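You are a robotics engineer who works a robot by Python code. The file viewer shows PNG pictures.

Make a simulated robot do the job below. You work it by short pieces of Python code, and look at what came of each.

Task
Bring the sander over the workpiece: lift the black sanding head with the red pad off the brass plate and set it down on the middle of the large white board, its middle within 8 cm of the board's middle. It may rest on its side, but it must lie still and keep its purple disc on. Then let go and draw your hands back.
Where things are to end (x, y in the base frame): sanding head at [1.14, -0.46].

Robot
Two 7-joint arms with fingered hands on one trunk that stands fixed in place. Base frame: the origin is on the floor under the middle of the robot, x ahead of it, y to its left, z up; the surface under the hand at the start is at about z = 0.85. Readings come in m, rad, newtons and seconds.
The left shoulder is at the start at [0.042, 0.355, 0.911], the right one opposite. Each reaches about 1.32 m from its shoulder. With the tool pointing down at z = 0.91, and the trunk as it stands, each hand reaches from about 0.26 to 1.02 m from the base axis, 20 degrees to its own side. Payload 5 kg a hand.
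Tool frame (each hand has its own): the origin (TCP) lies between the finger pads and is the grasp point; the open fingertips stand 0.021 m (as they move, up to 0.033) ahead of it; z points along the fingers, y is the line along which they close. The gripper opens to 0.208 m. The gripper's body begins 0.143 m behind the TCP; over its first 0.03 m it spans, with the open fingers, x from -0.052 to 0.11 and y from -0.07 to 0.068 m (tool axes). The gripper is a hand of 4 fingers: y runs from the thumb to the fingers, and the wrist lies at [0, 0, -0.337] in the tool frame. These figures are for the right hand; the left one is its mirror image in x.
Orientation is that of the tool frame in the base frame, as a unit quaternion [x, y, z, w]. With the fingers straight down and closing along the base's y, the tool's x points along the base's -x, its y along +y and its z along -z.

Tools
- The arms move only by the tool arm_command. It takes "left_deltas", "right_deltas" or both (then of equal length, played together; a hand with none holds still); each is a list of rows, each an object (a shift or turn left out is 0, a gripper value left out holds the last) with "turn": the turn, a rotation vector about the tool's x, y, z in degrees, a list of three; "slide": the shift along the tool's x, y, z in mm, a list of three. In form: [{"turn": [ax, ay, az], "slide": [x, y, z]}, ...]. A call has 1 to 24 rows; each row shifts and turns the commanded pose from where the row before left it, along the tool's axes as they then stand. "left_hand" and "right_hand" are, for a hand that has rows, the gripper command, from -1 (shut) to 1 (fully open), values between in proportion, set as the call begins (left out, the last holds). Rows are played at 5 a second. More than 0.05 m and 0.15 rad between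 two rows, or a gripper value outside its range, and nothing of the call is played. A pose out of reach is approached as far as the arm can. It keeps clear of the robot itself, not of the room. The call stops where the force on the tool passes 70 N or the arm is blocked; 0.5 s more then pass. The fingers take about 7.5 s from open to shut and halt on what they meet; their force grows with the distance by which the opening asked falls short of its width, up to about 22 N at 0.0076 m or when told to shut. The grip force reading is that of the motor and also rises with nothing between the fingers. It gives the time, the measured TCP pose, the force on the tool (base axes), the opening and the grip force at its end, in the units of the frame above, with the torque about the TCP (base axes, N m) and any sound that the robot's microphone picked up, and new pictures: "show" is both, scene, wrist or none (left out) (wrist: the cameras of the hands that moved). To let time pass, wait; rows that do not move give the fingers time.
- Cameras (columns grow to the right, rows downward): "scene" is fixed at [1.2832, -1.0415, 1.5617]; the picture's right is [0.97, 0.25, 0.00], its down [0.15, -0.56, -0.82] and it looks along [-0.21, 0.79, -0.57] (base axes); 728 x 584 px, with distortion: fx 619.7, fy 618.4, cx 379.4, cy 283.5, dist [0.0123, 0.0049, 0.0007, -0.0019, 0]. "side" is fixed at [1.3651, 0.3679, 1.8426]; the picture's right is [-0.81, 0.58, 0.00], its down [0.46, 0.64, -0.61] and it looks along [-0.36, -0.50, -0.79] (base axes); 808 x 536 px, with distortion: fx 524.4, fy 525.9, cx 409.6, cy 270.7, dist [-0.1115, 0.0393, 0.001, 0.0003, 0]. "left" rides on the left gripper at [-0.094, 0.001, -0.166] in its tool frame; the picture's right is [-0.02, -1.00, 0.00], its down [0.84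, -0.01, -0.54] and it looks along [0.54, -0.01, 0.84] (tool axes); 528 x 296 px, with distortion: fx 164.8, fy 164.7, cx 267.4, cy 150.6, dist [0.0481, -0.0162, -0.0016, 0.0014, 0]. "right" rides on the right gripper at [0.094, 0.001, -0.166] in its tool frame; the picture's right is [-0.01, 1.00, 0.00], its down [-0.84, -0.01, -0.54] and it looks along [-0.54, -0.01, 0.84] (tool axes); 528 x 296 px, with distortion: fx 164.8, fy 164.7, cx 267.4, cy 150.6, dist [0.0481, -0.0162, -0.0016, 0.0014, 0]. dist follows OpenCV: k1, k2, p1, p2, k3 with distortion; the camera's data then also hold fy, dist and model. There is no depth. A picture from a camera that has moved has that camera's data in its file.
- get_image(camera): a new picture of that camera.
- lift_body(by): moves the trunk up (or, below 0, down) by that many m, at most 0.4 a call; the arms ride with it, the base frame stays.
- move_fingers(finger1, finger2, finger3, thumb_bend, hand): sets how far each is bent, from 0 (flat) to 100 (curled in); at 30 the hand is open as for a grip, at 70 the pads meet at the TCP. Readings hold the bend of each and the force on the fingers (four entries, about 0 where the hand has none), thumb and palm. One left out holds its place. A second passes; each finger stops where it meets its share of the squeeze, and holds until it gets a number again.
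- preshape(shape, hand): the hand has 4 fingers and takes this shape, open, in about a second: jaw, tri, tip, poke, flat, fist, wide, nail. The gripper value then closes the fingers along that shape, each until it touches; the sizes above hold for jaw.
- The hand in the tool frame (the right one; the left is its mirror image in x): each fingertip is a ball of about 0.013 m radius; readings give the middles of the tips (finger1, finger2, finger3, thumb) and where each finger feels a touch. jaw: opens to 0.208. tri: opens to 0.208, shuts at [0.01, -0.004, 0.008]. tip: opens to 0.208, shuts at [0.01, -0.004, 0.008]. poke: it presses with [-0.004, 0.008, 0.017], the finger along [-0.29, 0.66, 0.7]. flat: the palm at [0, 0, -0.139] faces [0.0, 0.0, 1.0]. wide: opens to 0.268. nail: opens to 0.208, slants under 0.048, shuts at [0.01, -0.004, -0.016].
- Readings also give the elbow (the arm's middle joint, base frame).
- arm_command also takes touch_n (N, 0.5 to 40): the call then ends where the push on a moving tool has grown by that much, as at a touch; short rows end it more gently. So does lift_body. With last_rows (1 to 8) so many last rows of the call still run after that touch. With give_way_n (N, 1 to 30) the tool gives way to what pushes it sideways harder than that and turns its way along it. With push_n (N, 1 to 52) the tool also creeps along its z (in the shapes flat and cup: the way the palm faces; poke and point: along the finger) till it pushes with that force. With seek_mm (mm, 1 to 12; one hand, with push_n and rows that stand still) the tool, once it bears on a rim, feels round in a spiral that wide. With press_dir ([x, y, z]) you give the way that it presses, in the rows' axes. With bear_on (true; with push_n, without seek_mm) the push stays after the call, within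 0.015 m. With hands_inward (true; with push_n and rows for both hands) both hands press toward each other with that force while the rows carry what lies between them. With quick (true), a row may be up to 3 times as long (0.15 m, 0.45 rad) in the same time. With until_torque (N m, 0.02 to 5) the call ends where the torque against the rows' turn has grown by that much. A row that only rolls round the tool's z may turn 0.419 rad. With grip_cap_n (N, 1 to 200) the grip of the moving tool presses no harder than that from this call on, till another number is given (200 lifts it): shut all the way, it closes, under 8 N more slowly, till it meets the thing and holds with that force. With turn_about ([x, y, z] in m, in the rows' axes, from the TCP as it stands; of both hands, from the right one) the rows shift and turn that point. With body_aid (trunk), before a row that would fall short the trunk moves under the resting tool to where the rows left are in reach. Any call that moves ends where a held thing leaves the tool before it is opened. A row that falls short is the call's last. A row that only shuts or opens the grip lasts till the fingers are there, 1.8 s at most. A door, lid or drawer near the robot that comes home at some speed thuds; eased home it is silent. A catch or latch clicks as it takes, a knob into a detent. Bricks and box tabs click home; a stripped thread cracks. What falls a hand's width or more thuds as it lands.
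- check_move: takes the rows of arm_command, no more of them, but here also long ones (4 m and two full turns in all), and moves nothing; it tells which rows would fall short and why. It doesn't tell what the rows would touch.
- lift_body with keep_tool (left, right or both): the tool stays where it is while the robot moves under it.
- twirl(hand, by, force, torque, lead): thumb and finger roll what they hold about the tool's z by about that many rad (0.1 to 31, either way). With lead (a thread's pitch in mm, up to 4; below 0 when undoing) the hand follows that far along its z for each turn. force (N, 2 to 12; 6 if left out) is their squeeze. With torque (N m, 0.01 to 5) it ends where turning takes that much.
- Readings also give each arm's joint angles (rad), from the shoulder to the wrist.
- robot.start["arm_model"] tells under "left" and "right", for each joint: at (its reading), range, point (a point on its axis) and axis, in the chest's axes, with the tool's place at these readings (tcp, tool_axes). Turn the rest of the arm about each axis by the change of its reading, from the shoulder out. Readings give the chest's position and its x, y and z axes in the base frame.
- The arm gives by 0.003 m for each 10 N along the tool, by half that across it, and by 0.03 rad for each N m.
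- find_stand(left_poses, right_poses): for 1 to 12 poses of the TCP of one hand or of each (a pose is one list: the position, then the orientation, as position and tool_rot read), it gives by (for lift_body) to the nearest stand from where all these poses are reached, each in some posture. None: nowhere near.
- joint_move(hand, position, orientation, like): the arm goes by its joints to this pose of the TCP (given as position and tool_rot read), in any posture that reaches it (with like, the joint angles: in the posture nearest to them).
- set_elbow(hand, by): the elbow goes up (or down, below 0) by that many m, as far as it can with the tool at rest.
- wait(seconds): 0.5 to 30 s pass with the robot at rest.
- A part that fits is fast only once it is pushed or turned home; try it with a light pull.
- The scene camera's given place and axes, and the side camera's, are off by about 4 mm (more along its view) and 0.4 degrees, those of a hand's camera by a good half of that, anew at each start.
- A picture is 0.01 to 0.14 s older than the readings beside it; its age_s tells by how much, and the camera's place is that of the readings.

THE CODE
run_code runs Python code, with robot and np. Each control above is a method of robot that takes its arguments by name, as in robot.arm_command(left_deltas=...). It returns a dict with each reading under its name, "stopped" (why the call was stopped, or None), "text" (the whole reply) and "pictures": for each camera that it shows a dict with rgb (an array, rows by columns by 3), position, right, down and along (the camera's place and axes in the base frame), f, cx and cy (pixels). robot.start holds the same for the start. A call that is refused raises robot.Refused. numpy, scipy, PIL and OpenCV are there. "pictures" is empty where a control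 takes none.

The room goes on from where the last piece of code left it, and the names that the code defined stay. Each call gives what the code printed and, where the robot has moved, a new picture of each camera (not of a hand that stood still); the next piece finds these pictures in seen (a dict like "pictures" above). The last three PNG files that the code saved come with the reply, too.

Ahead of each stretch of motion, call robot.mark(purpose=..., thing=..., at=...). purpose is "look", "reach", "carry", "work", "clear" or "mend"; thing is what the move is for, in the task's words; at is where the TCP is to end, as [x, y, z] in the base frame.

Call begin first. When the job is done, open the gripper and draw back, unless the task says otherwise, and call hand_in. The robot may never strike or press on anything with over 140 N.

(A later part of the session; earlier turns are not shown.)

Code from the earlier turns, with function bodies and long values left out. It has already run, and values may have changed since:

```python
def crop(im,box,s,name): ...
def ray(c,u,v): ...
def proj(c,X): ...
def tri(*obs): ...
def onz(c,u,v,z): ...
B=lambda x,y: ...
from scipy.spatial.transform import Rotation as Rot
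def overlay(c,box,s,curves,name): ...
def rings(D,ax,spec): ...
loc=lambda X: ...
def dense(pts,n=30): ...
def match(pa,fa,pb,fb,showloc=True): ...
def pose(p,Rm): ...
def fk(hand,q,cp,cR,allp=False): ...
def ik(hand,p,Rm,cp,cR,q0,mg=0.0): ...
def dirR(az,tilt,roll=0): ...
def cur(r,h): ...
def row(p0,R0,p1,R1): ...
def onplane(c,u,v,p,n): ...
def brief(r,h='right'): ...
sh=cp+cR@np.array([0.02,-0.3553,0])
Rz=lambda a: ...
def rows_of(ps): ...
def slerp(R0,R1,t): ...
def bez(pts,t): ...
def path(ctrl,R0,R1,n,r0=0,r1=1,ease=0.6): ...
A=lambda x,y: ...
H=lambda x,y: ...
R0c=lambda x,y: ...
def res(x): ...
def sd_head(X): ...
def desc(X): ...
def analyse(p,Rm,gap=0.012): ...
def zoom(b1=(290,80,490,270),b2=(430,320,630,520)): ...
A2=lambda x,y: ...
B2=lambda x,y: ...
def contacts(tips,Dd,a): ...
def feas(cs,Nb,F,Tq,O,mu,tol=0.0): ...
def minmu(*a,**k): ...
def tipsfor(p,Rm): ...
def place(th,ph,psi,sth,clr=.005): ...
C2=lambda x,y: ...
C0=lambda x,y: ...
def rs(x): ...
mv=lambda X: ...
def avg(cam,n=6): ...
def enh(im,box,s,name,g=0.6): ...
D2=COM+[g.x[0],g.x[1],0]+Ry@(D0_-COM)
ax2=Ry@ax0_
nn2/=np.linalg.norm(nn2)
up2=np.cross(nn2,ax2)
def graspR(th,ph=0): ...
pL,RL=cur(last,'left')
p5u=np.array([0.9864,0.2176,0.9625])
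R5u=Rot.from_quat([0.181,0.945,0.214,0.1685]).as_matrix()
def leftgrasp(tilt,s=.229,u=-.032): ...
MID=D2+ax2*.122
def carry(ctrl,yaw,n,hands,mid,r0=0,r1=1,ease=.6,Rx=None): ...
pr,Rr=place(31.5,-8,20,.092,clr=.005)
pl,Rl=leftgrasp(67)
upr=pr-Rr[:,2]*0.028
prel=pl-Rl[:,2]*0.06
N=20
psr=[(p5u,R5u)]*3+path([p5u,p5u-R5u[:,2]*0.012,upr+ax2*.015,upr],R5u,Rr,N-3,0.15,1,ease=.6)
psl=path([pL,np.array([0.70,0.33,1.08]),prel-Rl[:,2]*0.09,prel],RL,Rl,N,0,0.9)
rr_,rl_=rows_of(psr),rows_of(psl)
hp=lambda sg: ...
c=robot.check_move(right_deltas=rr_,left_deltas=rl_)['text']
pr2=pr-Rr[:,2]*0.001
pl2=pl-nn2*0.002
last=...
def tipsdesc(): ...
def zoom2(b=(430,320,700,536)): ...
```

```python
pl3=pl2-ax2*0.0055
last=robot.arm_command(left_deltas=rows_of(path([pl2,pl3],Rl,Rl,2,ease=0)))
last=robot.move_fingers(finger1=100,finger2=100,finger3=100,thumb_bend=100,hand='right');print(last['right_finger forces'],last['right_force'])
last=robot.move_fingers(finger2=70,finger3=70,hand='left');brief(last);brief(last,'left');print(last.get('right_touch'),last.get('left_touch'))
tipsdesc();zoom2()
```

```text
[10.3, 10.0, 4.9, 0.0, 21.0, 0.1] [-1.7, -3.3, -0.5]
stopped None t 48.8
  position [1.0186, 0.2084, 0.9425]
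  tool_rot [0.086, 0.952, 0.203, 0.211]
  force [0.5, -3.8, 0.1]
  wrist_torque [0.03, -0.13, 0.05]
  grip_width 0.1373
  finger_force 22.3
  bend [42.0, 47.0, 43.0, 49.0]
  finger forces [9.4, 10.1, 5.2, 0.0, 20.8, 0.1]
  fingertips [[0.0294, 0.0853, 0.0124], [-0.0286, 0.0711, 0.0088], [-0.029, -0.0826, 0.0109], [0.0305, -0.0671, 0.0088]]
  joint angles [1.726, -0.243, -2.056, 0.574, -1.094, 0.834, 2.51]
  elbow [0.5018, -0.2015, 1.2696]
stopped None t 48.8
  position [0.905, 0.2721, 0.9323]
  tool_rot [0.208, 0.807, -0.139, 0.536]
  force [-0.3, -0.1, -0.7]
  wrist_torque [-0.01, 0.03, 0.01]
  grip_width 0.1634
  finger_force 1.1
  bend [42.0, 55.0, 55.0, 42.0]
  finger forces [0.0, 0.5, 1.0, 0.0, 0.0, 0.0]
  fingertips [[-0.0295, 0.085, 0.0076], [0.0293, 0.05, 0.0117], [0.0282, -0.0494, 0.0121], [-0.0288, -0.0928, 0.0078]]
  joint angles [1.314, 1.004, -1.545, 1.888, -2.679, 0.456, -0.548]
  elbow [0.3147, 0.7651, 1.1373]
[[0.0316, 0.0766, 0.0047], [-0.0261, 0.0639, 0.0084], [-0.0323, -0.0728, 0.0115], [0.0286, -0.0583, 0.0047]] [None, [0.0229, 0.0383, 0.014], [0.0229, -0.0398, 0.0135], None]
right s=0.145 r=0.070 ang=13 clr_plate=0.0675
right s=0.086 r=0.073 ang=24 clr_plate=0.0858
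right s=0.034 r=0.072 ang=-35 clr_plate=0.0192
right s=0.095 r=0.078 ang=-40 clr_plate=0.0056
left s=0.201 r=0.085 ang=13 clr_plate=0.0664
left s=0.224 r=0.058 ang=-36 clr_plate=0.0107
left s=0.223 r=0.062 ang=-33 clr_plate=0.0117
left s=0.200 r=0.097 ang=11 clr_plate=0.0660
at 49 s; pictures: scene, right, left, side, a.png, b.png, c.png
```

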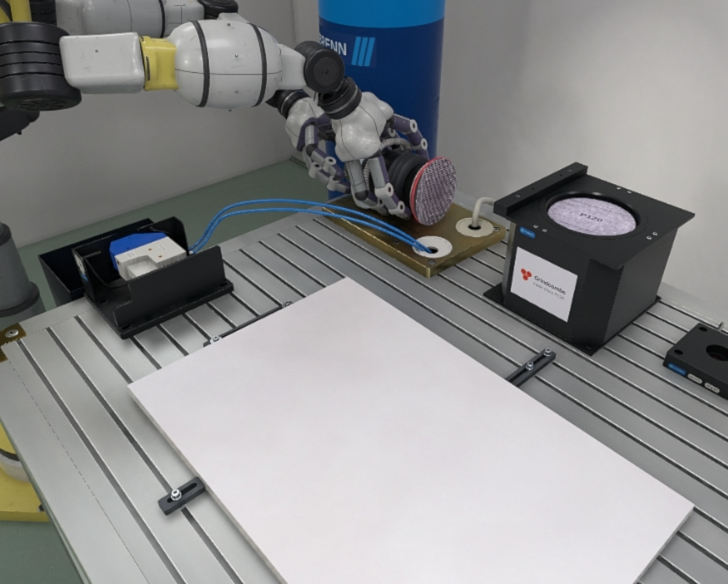

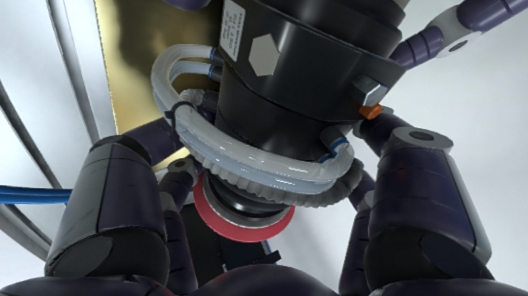

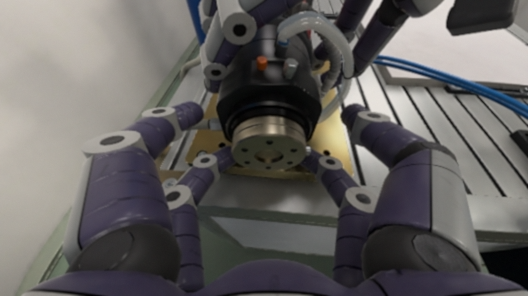

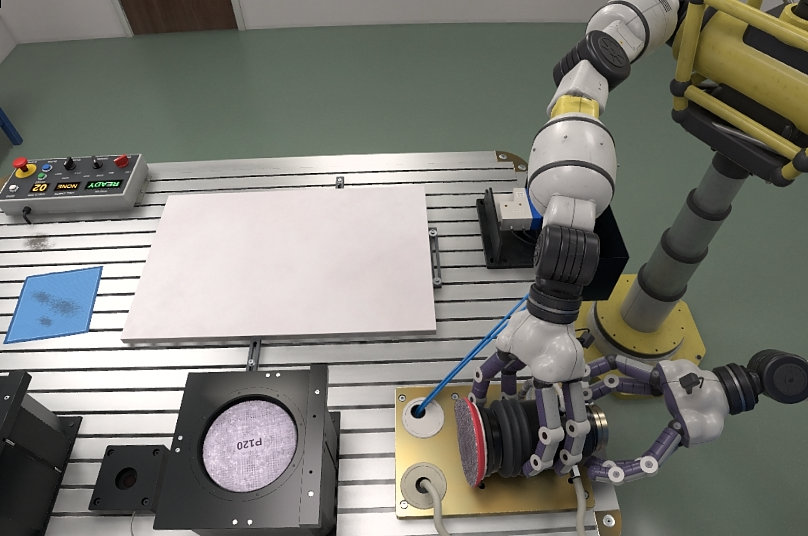

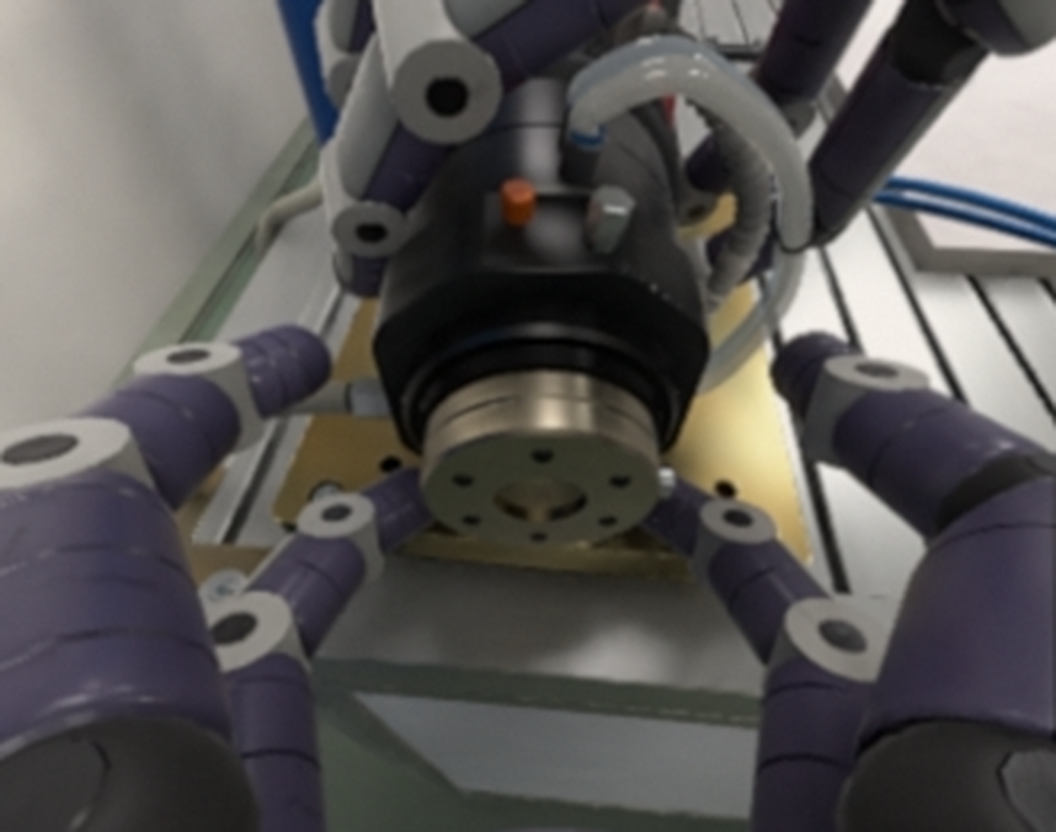

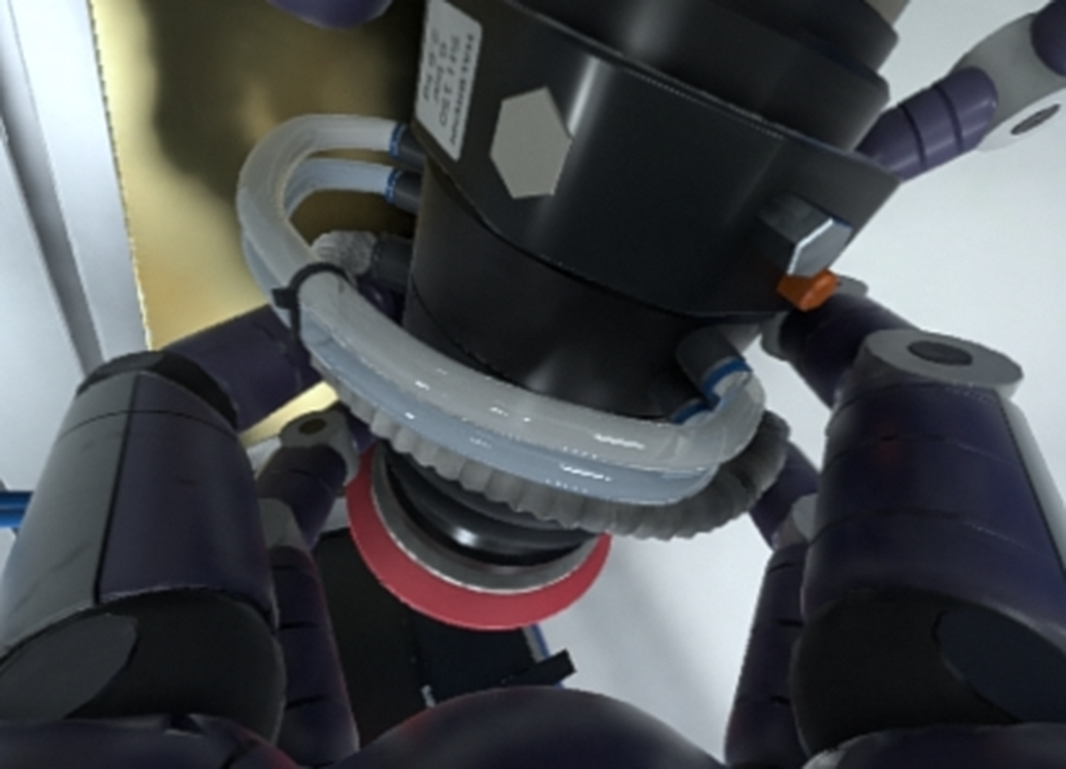

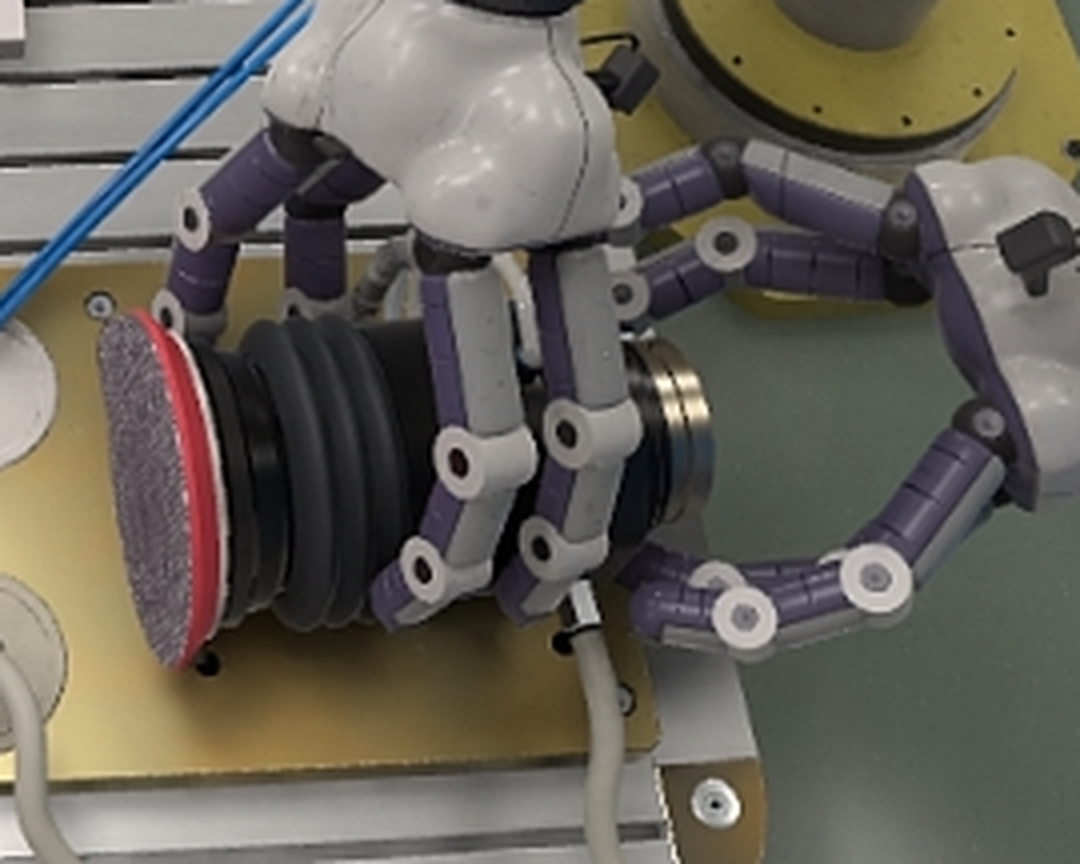

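```python
last=robot.move_fingers(finger2=100,finger3=100,hand='left')
def st():
    print('stopped',last['stopped'],last['clock'])
    for h in('right','left'): print(' ',h,last[h+'_position'],'F',last[h+'_force'],'T',last[h+'_wrist_torque'],last[h+'_finger forces'],[t[1] for t in last[h+'_fingertips']],last.get(h+'_touch'))
    if 'sound' in last['text'] or 'hear' in last['text']: print(last['text'])
st()
H0=[cur(last,'right'),cur(last,'left')];G1={k:robot.get_image(camera=k)['pictures'][k] for k in('right','left')}
E=np.array([1.138-.03,-.46+.03,MID[2]-.009])
if min(last['left_finger forces'][1:3])>3:
    robot.mark(purpose='carry',thing='sanding head',at=(E+Rz(-20)@(H0[0][0]-MID)).round(3).tolist())
    M1=MID+[-0.001,-0.002,0.022]
    a,b=carry([MID,M1],0,7,H0,MID,ease=0.3)
    last=robot.arm_command(right_deltas=rows_of(a),left_deltas=rows_of(b));st()
zoom2()
```

```text
stopped None 49.7
  right [1.0186, 0.2084, 0.9425] F [0.6, -3.6, -0.5] T [0.04, -0.07, 0.08] [9.4, 10.1, 5.2, 0.1, 20.8, 0.0] [0.0853, 0.0711, -0.0826, -0.0671] [[0.0322, 0.0766, 0.0045], [-0.0264, 0.063, 0.0079], [-0.0332, -0.0731, 0.0126], [0.0299, -0.0589, 0.0047]]
  left [0.9045, 0.274, 0.9325] F [-2.0, 0.6, 0.5] T [-0.01, 0.07, 0.03] [0.1, 5.0, 4.7, 0.0, 0.0, 0.0] [0.085, 0.0456, -0.0468, -0.0928] [None, [0.0213, 0.039, 0.0127], [0.0221, -0.0398, 0.0143], None]
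stopped None 51.6
  right [1.0184, 0.2063, 0.9602] F [6.1, -1.9, -19.6] T [0.02, -0.12, -0.29] [10.2, 9.3, 6.0, 0.0, 23.4, 0.1] [0.0853, 0.0711, -0.0825, -0.0671] [[0.0318, 0.0768, 0.0059], [-0.0258, 0.062, 0.0079], [-0.0324, -0.073, 0.0127], [0.0281, -0.0592, 0.0043]]
  left [0.9052, 0.2716, 0.9522] F [-5.7, 1.0, -6.4] T [-0.04, 0.23, -0.12] [0.0, 6.4, 6.2, 0.0, 0.0, 0.0] [0.085, 0.0468, -0.0468, -0.0928] [None, [0.0241, 0.039, 0.0136], [0.0219, -0.0408, 0.0141], None]
at 52 s; pictures: scene, right, left, side, a.png, b.png, c.png
```

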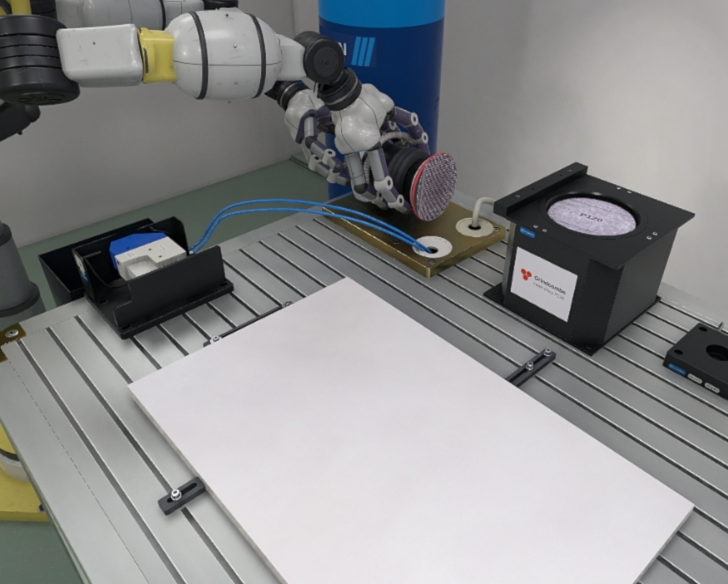

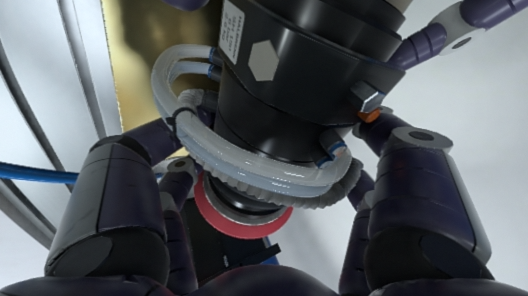

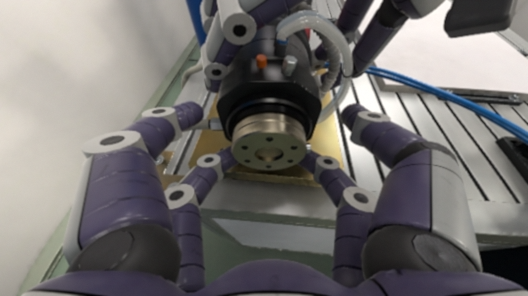

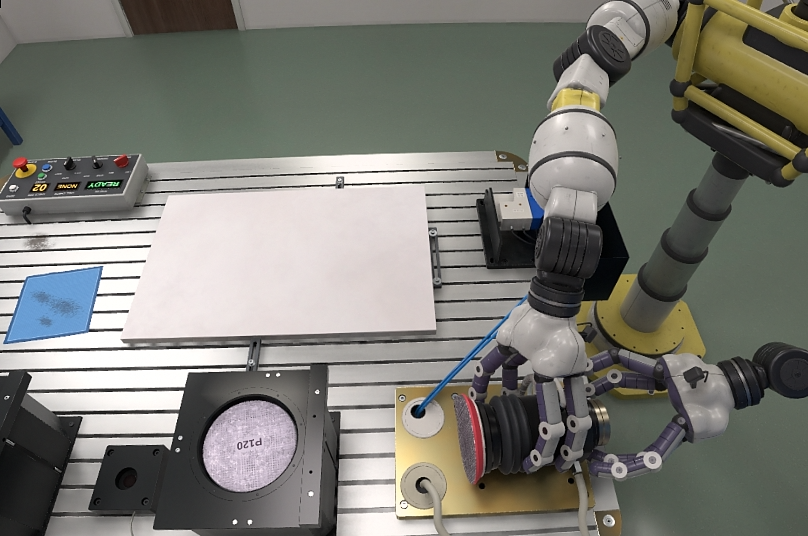

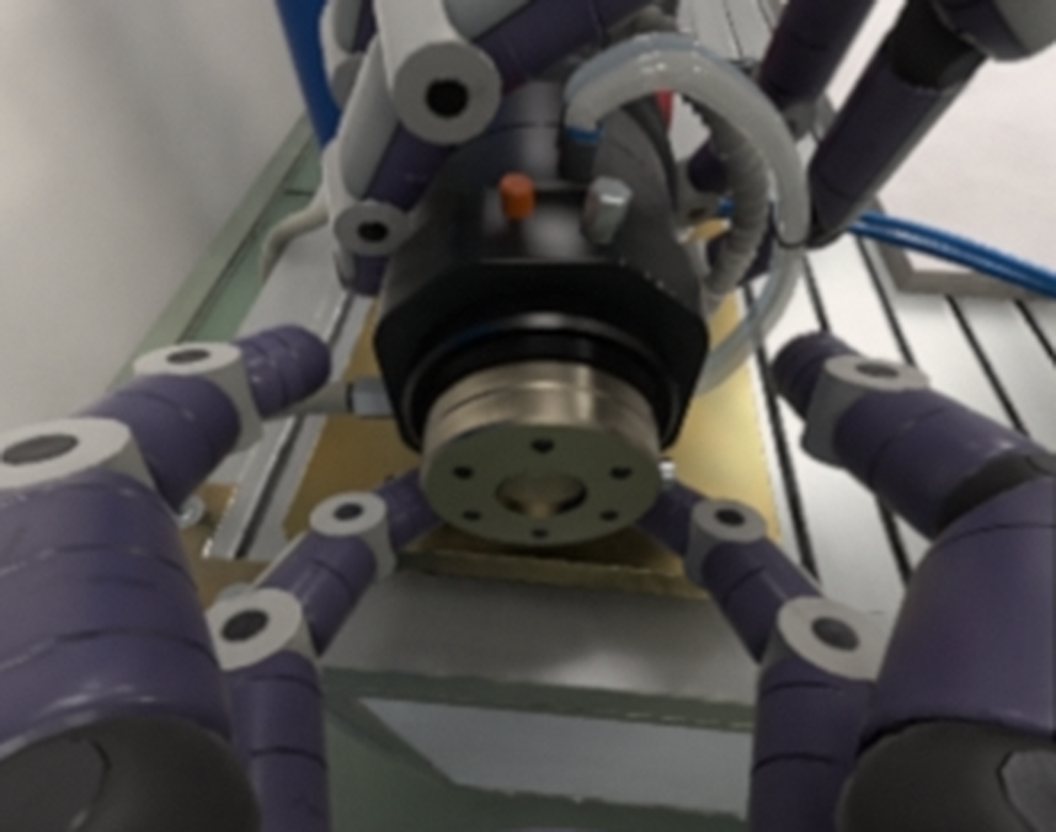

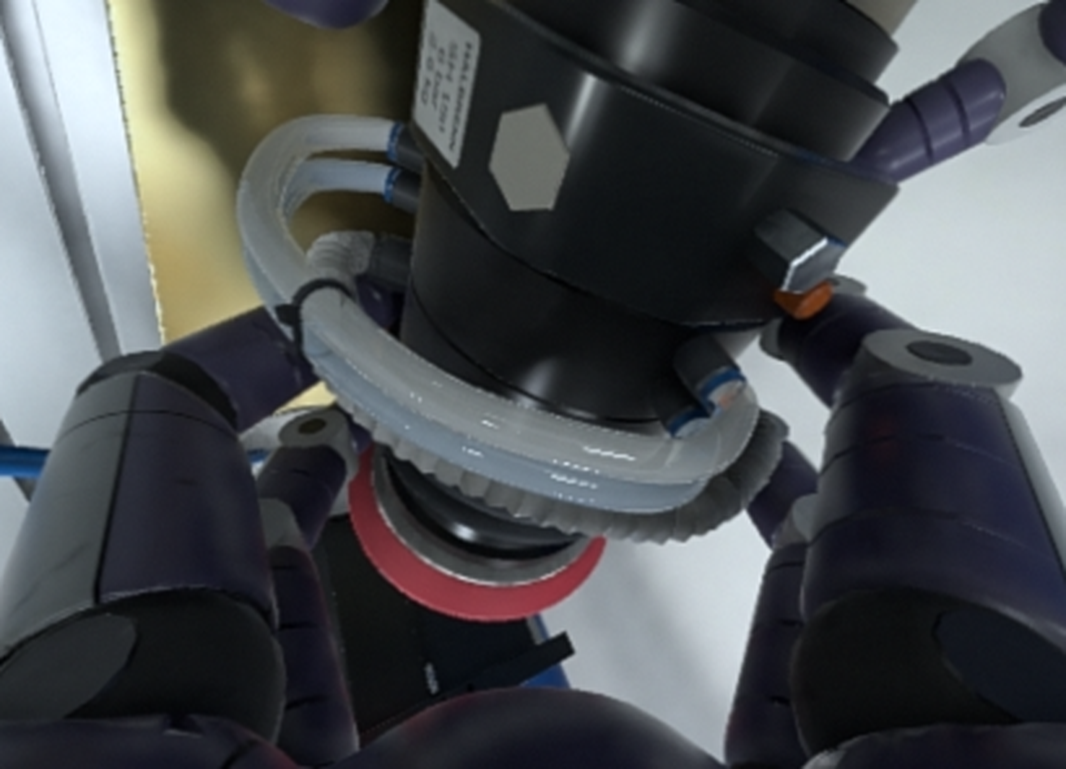

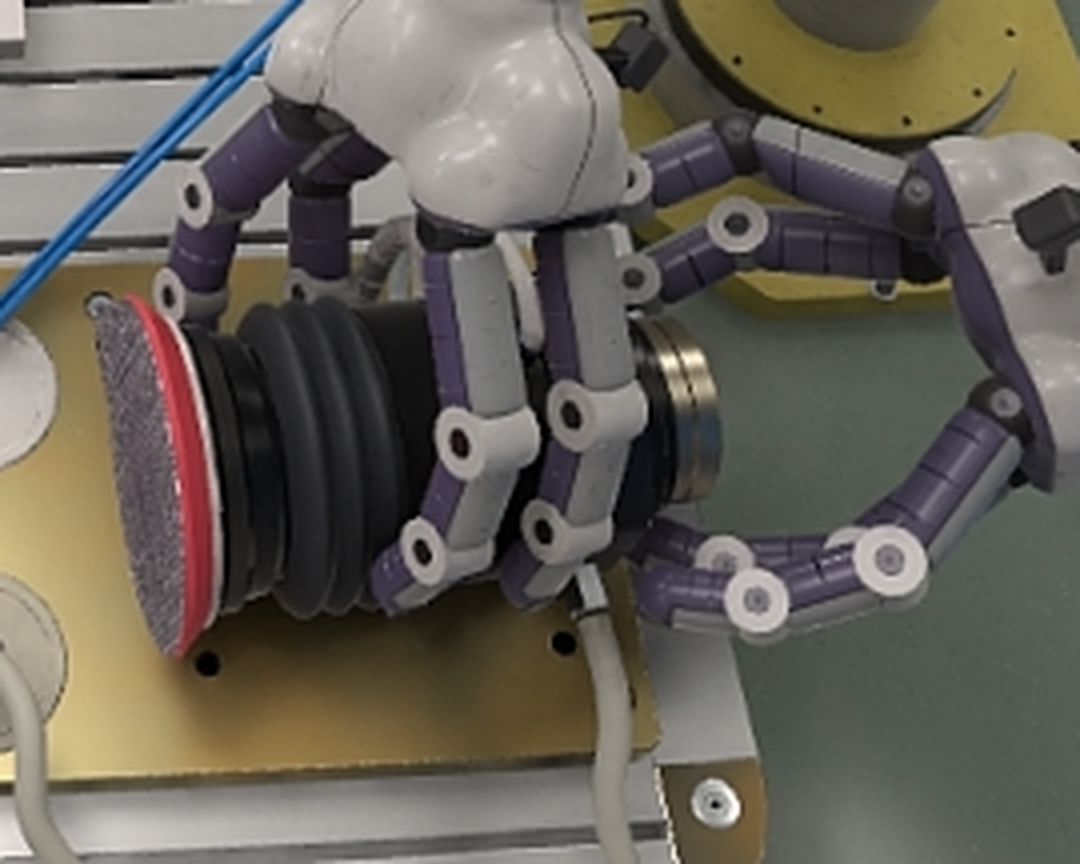

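```python
M2=np.array([1.03,-0.13,1.085])
def mk(ps,hands=None):
    return [[(c+Q@(p-MID),Q@Rm) for c,Q in ps] for p,Rm in H0]
s1=path([M1,M1+[-0.005,-0.02,0.15],[0.995,0.05,1.105],M2],np.eye(3),Rz(-10),24,0.1,1,0.75)
E1=E+[0,0,0.022]
s2=path([M2,[1.06,-0.27,1.07],E1+[-0.008,0.008,0.09],E1],Rz(-10),Rz(-20),24,0,0.85,0.8)
print([c.round(3).tolist() for c,Q in s1[::3]],[c.round(3).tolist() for c,Q in s2[::3]])
a,b=mk(s1[::3]+s2[2::2]+[(E+[0,0,-.005],Rz(-20))])
c=robot.check_move(right_deltas=rows_of(a),left_deltas=rows_of(b))['text'];print(c)
if c.startswith('every'):
    a,b=mk(s1)
    last=robot.arm_command(right_deltas=rows_of(a),left_deltas=rows_of(b));st();print(a[-1][0],b[-1][0],last['left_elbow'],last['left_joint angles'])
    zoom2((300,140,640,420))
```

```text
[[0.991, 0.224, 0.965], [0.99, 0.219, 0.992], [0.99, 0.198, 1.036], [0.992, 0.148, 1.076], [0.998, 0.079, 1.093], [1.007, 0.008, 1.096], [1.017, -0.055, 1.093], [1.025, -0.104, 1.088], [1.03, -0.13, 1.085]] [[1.03, -0.13, 1.085], [1.034, -0.151, 1.083], [1.043, -0.191, 1.078], [1.056, -0.243, 1.07], [1.07, -0.301, 1.057], [1.085, -0.358, 1.038], [1.098, -0.402, 1.01], [1.105, -0.425, 0.977], [1.108, -0.43, 0.956]]
every row is in reach
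left fingertips at the last pose, as now bent (base frame): [[1.119, -0.315, 0.942], [1.079, -0.326, 0.887], [1.007, -0.387, 0.887], [0.985, -0.431, 0.942]]
right fingertips at the last pose, as now bent (base frame): [[1.144, -0.366, 0.944], [1.182, -0.409, 0.962], [1.124, -0.536, 0.895], [1.084, -0.491, 0.882]]
stopped None 57.0
  right [1.0553, -0.1525, 1.0827] F [2.6, -0.5, -22.6] T [-0.14, -0.21, -0.03] [9.6, 8.8, 5.8, 0.0, 25.7, 0.0] [0.0853, 0.0709, -0.0825, -0.0688] [[0.0318, 0.0759, 0.0074], [-0.0258, 0.0614, 0.0076], [-0.0337, -0.0726, 0.0132], [0.0275, -0.0595, 0.0053]]
  left [0.9534, -0.0688, 1.0735] F [-3.1, 1.0, -3.5] T [0.03, 0.09, -0.17] [0.0, 3.2, 5.2, 0.0, 0.0, 0.0] [0.085, 0.0446, -0.0463, -0.0928] [None, [0.0215, 0.0359, 0.0143], [0.0213, -0.0402, 0.0175], None]
[ 1.05290353 -0.15223365  1.08410641] [ 0.95192829 -0.06781701  1.07410641] [0.4938, 0.5438, 1.216] [1.576, 0.454, -1.588, 1.623, -2.405, 0.613, -0.628]
at 57 s; pictures: scene, right, left, side, a.png, b.png, c.png
```

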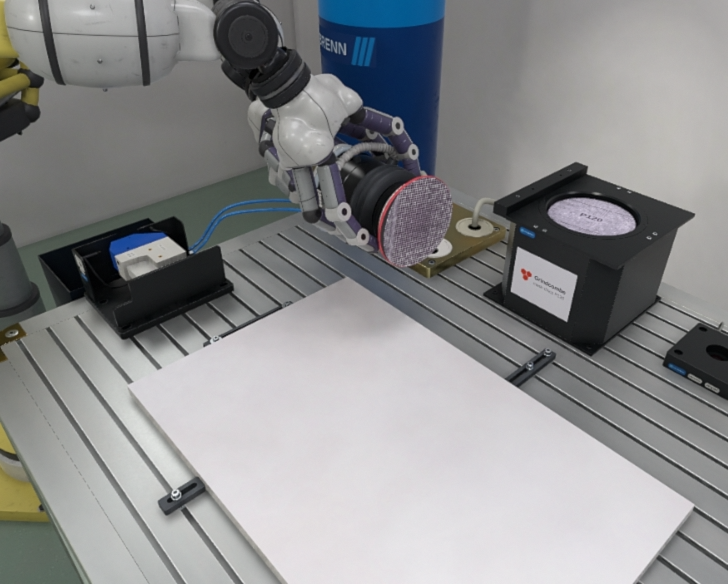

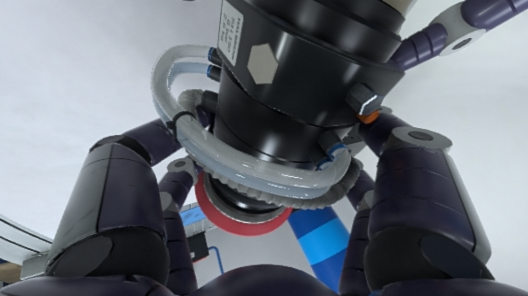

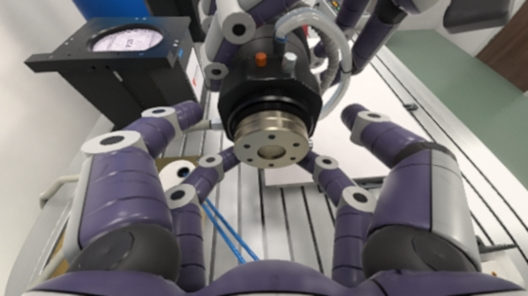

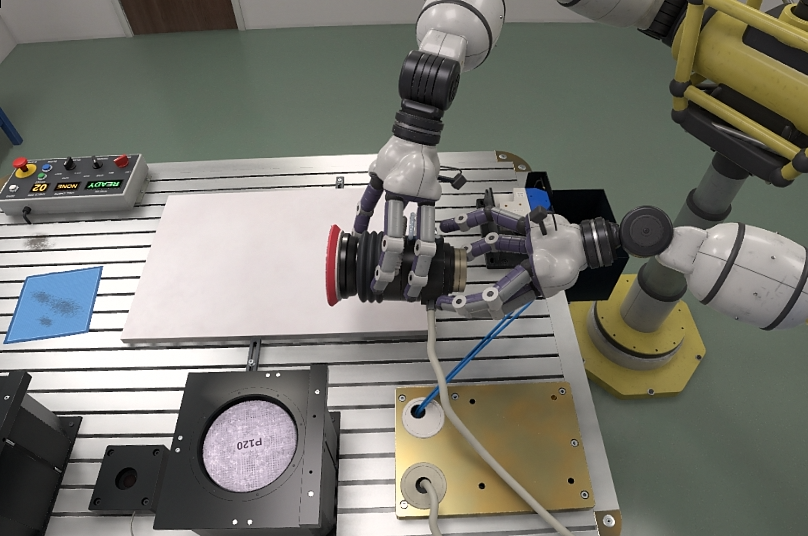

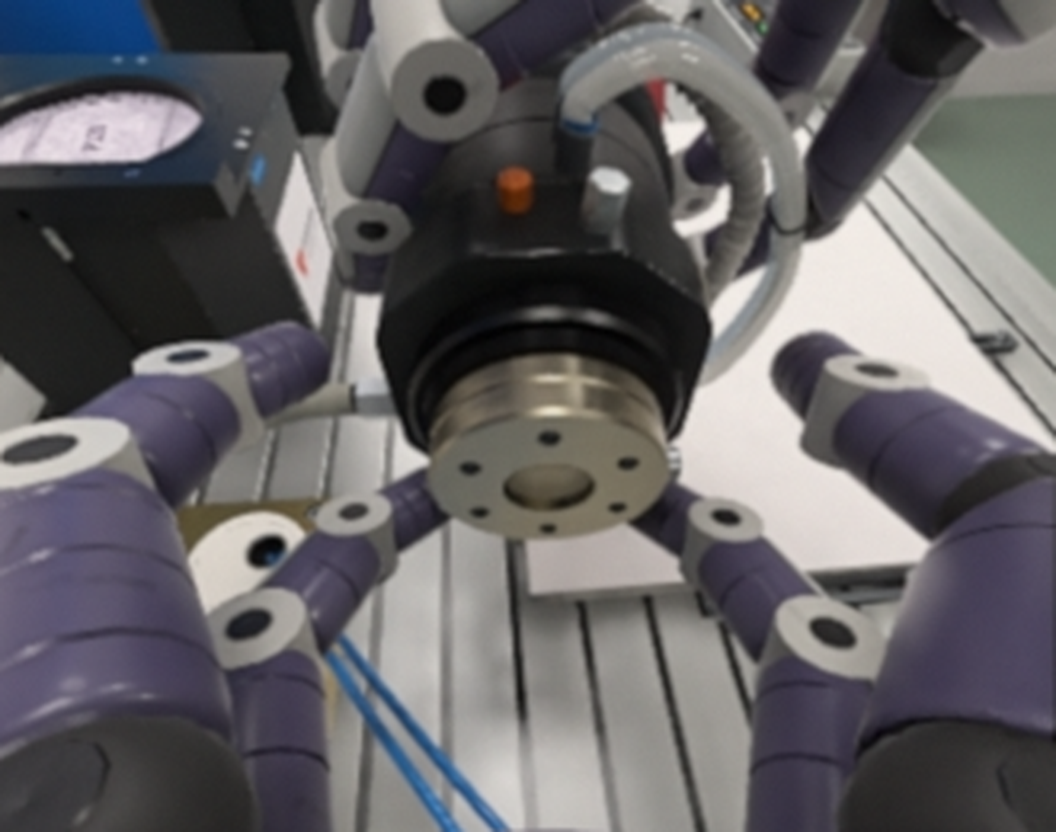

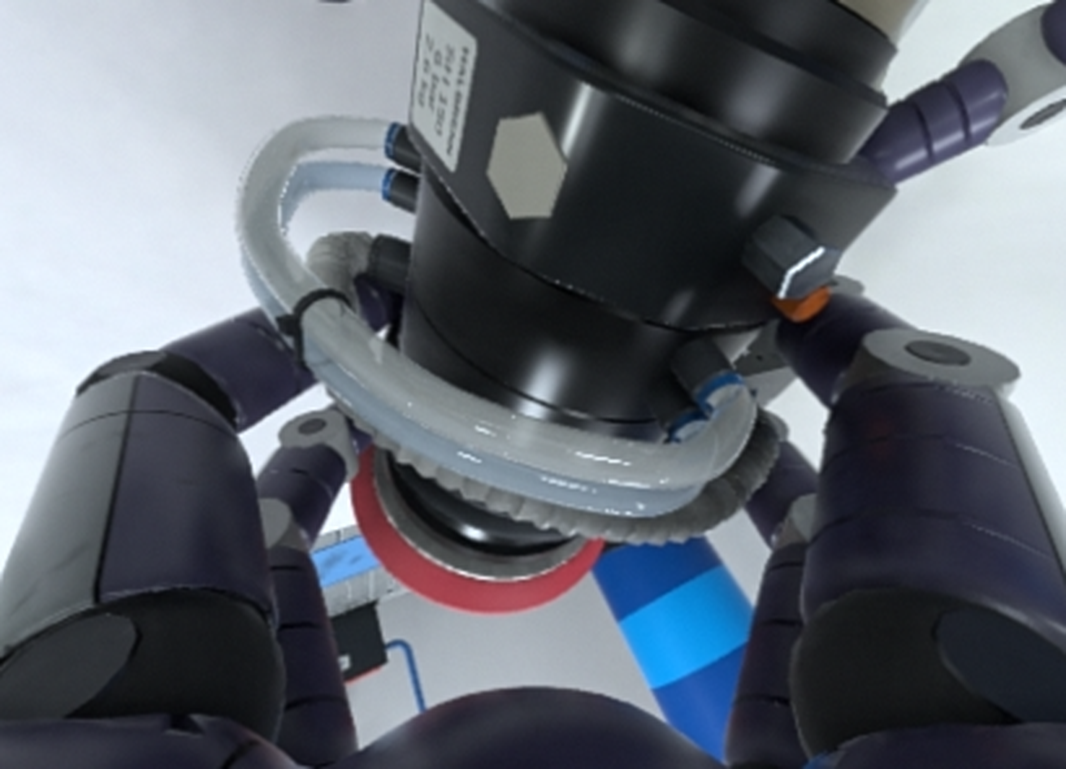

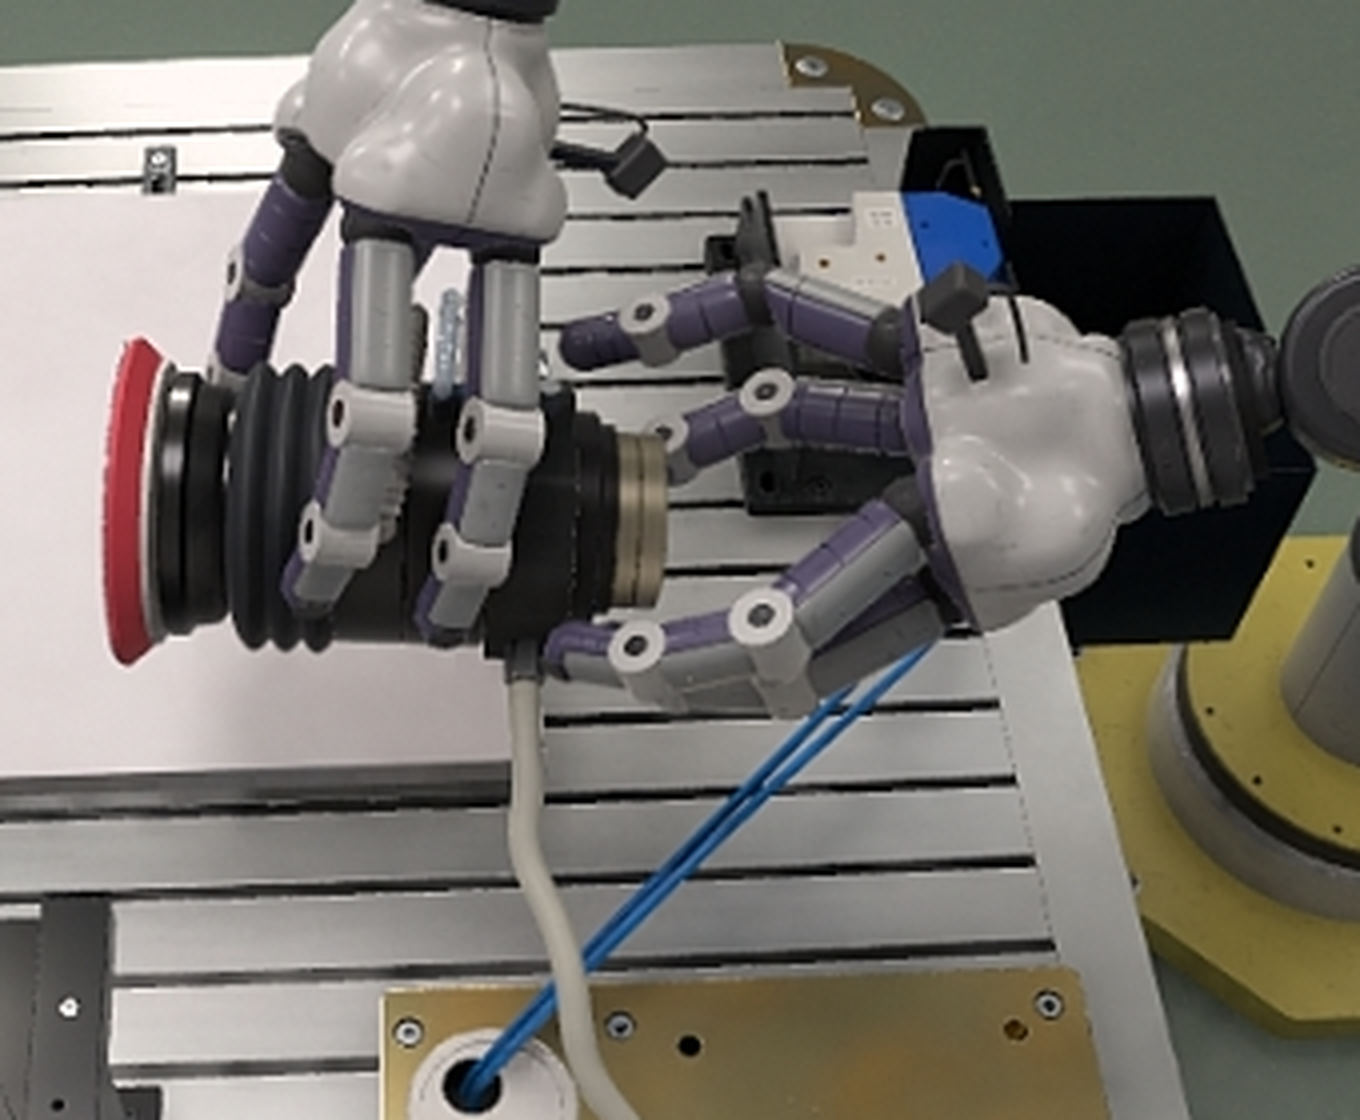

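```python
a,b=mk(s2)
dl=Rz(-15)@(-ax2)*0.0015+[0,0,0.001]
b=[(p+dl*min(1,i/5),Rm) for i,(p,Rm) in enumerate(b)]
c=robot.check_move(right_deltas=rows_of(a),left_deltas=rows_of(b))['text'];print(c[:200])
if c.startswith('every'):
    last=robot.arm_command(right_deltas=rows_of(a),left_deltas=rows_of(b));st();print(a[-1][0],b[-1][0],last['left_elbow'],last['left_joint angles'],last['right_joint angles'])
    zoom2((220,130,560,370))
```

```text
every row is in reach
left fingertips at the last pose, as now bent (base frame): [[1.12, -0.316, 0.971], [1.077, -0.328, 0.916], [1.009, -0.387, 0.916], [0.986, -0.432, 0.97]]
right fingertips at the
stopped None 62.4
  right [1.1308, -0.4574, 0.9534] F [5.1, -3.2, -21.4] T [-0.02, -0.11, 0.05] [9.3, 9.2, 5.5, 0.0, 27.0, 0.0] [0.0842, 0.0709, -0.0825, -0.0688] [[0.0324, 0.0757, 0.0073], [-0.0262, 0.0622, 0.0082], [-0.0329, -0.0728, 0.0128], [0.0276, -0.0601, 0.0043]]
  left [1.0432, -0.3578, 0.9458] F [-5.0, 4.5, -4.4] T [0.08, 0.1, -0.11] [0.0, 4.5, 6.3, 0.0, 0.0, 0.0] [0.085, 0.0449, -0.0446, -0.0928] [None, [0.022, 0.0362, 0.013], [0.0219, -0.0408, 0.0171], None]
[ 1.12669474 -0.45587303  0.9555    ] [ 1.04298323 -0.35624765  0.94662421] [0.5027, 0.2006, 1.1435] [1.428, -0.236, -1.63, 0.595, -1.546, 0.281, -1.656] [1.744, 0.482, -2.033, 0.71, -1.059, 0.86, 2.213]
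at 62 s; pictures: scene, right, left, side, a.png, b.png, c.png
```

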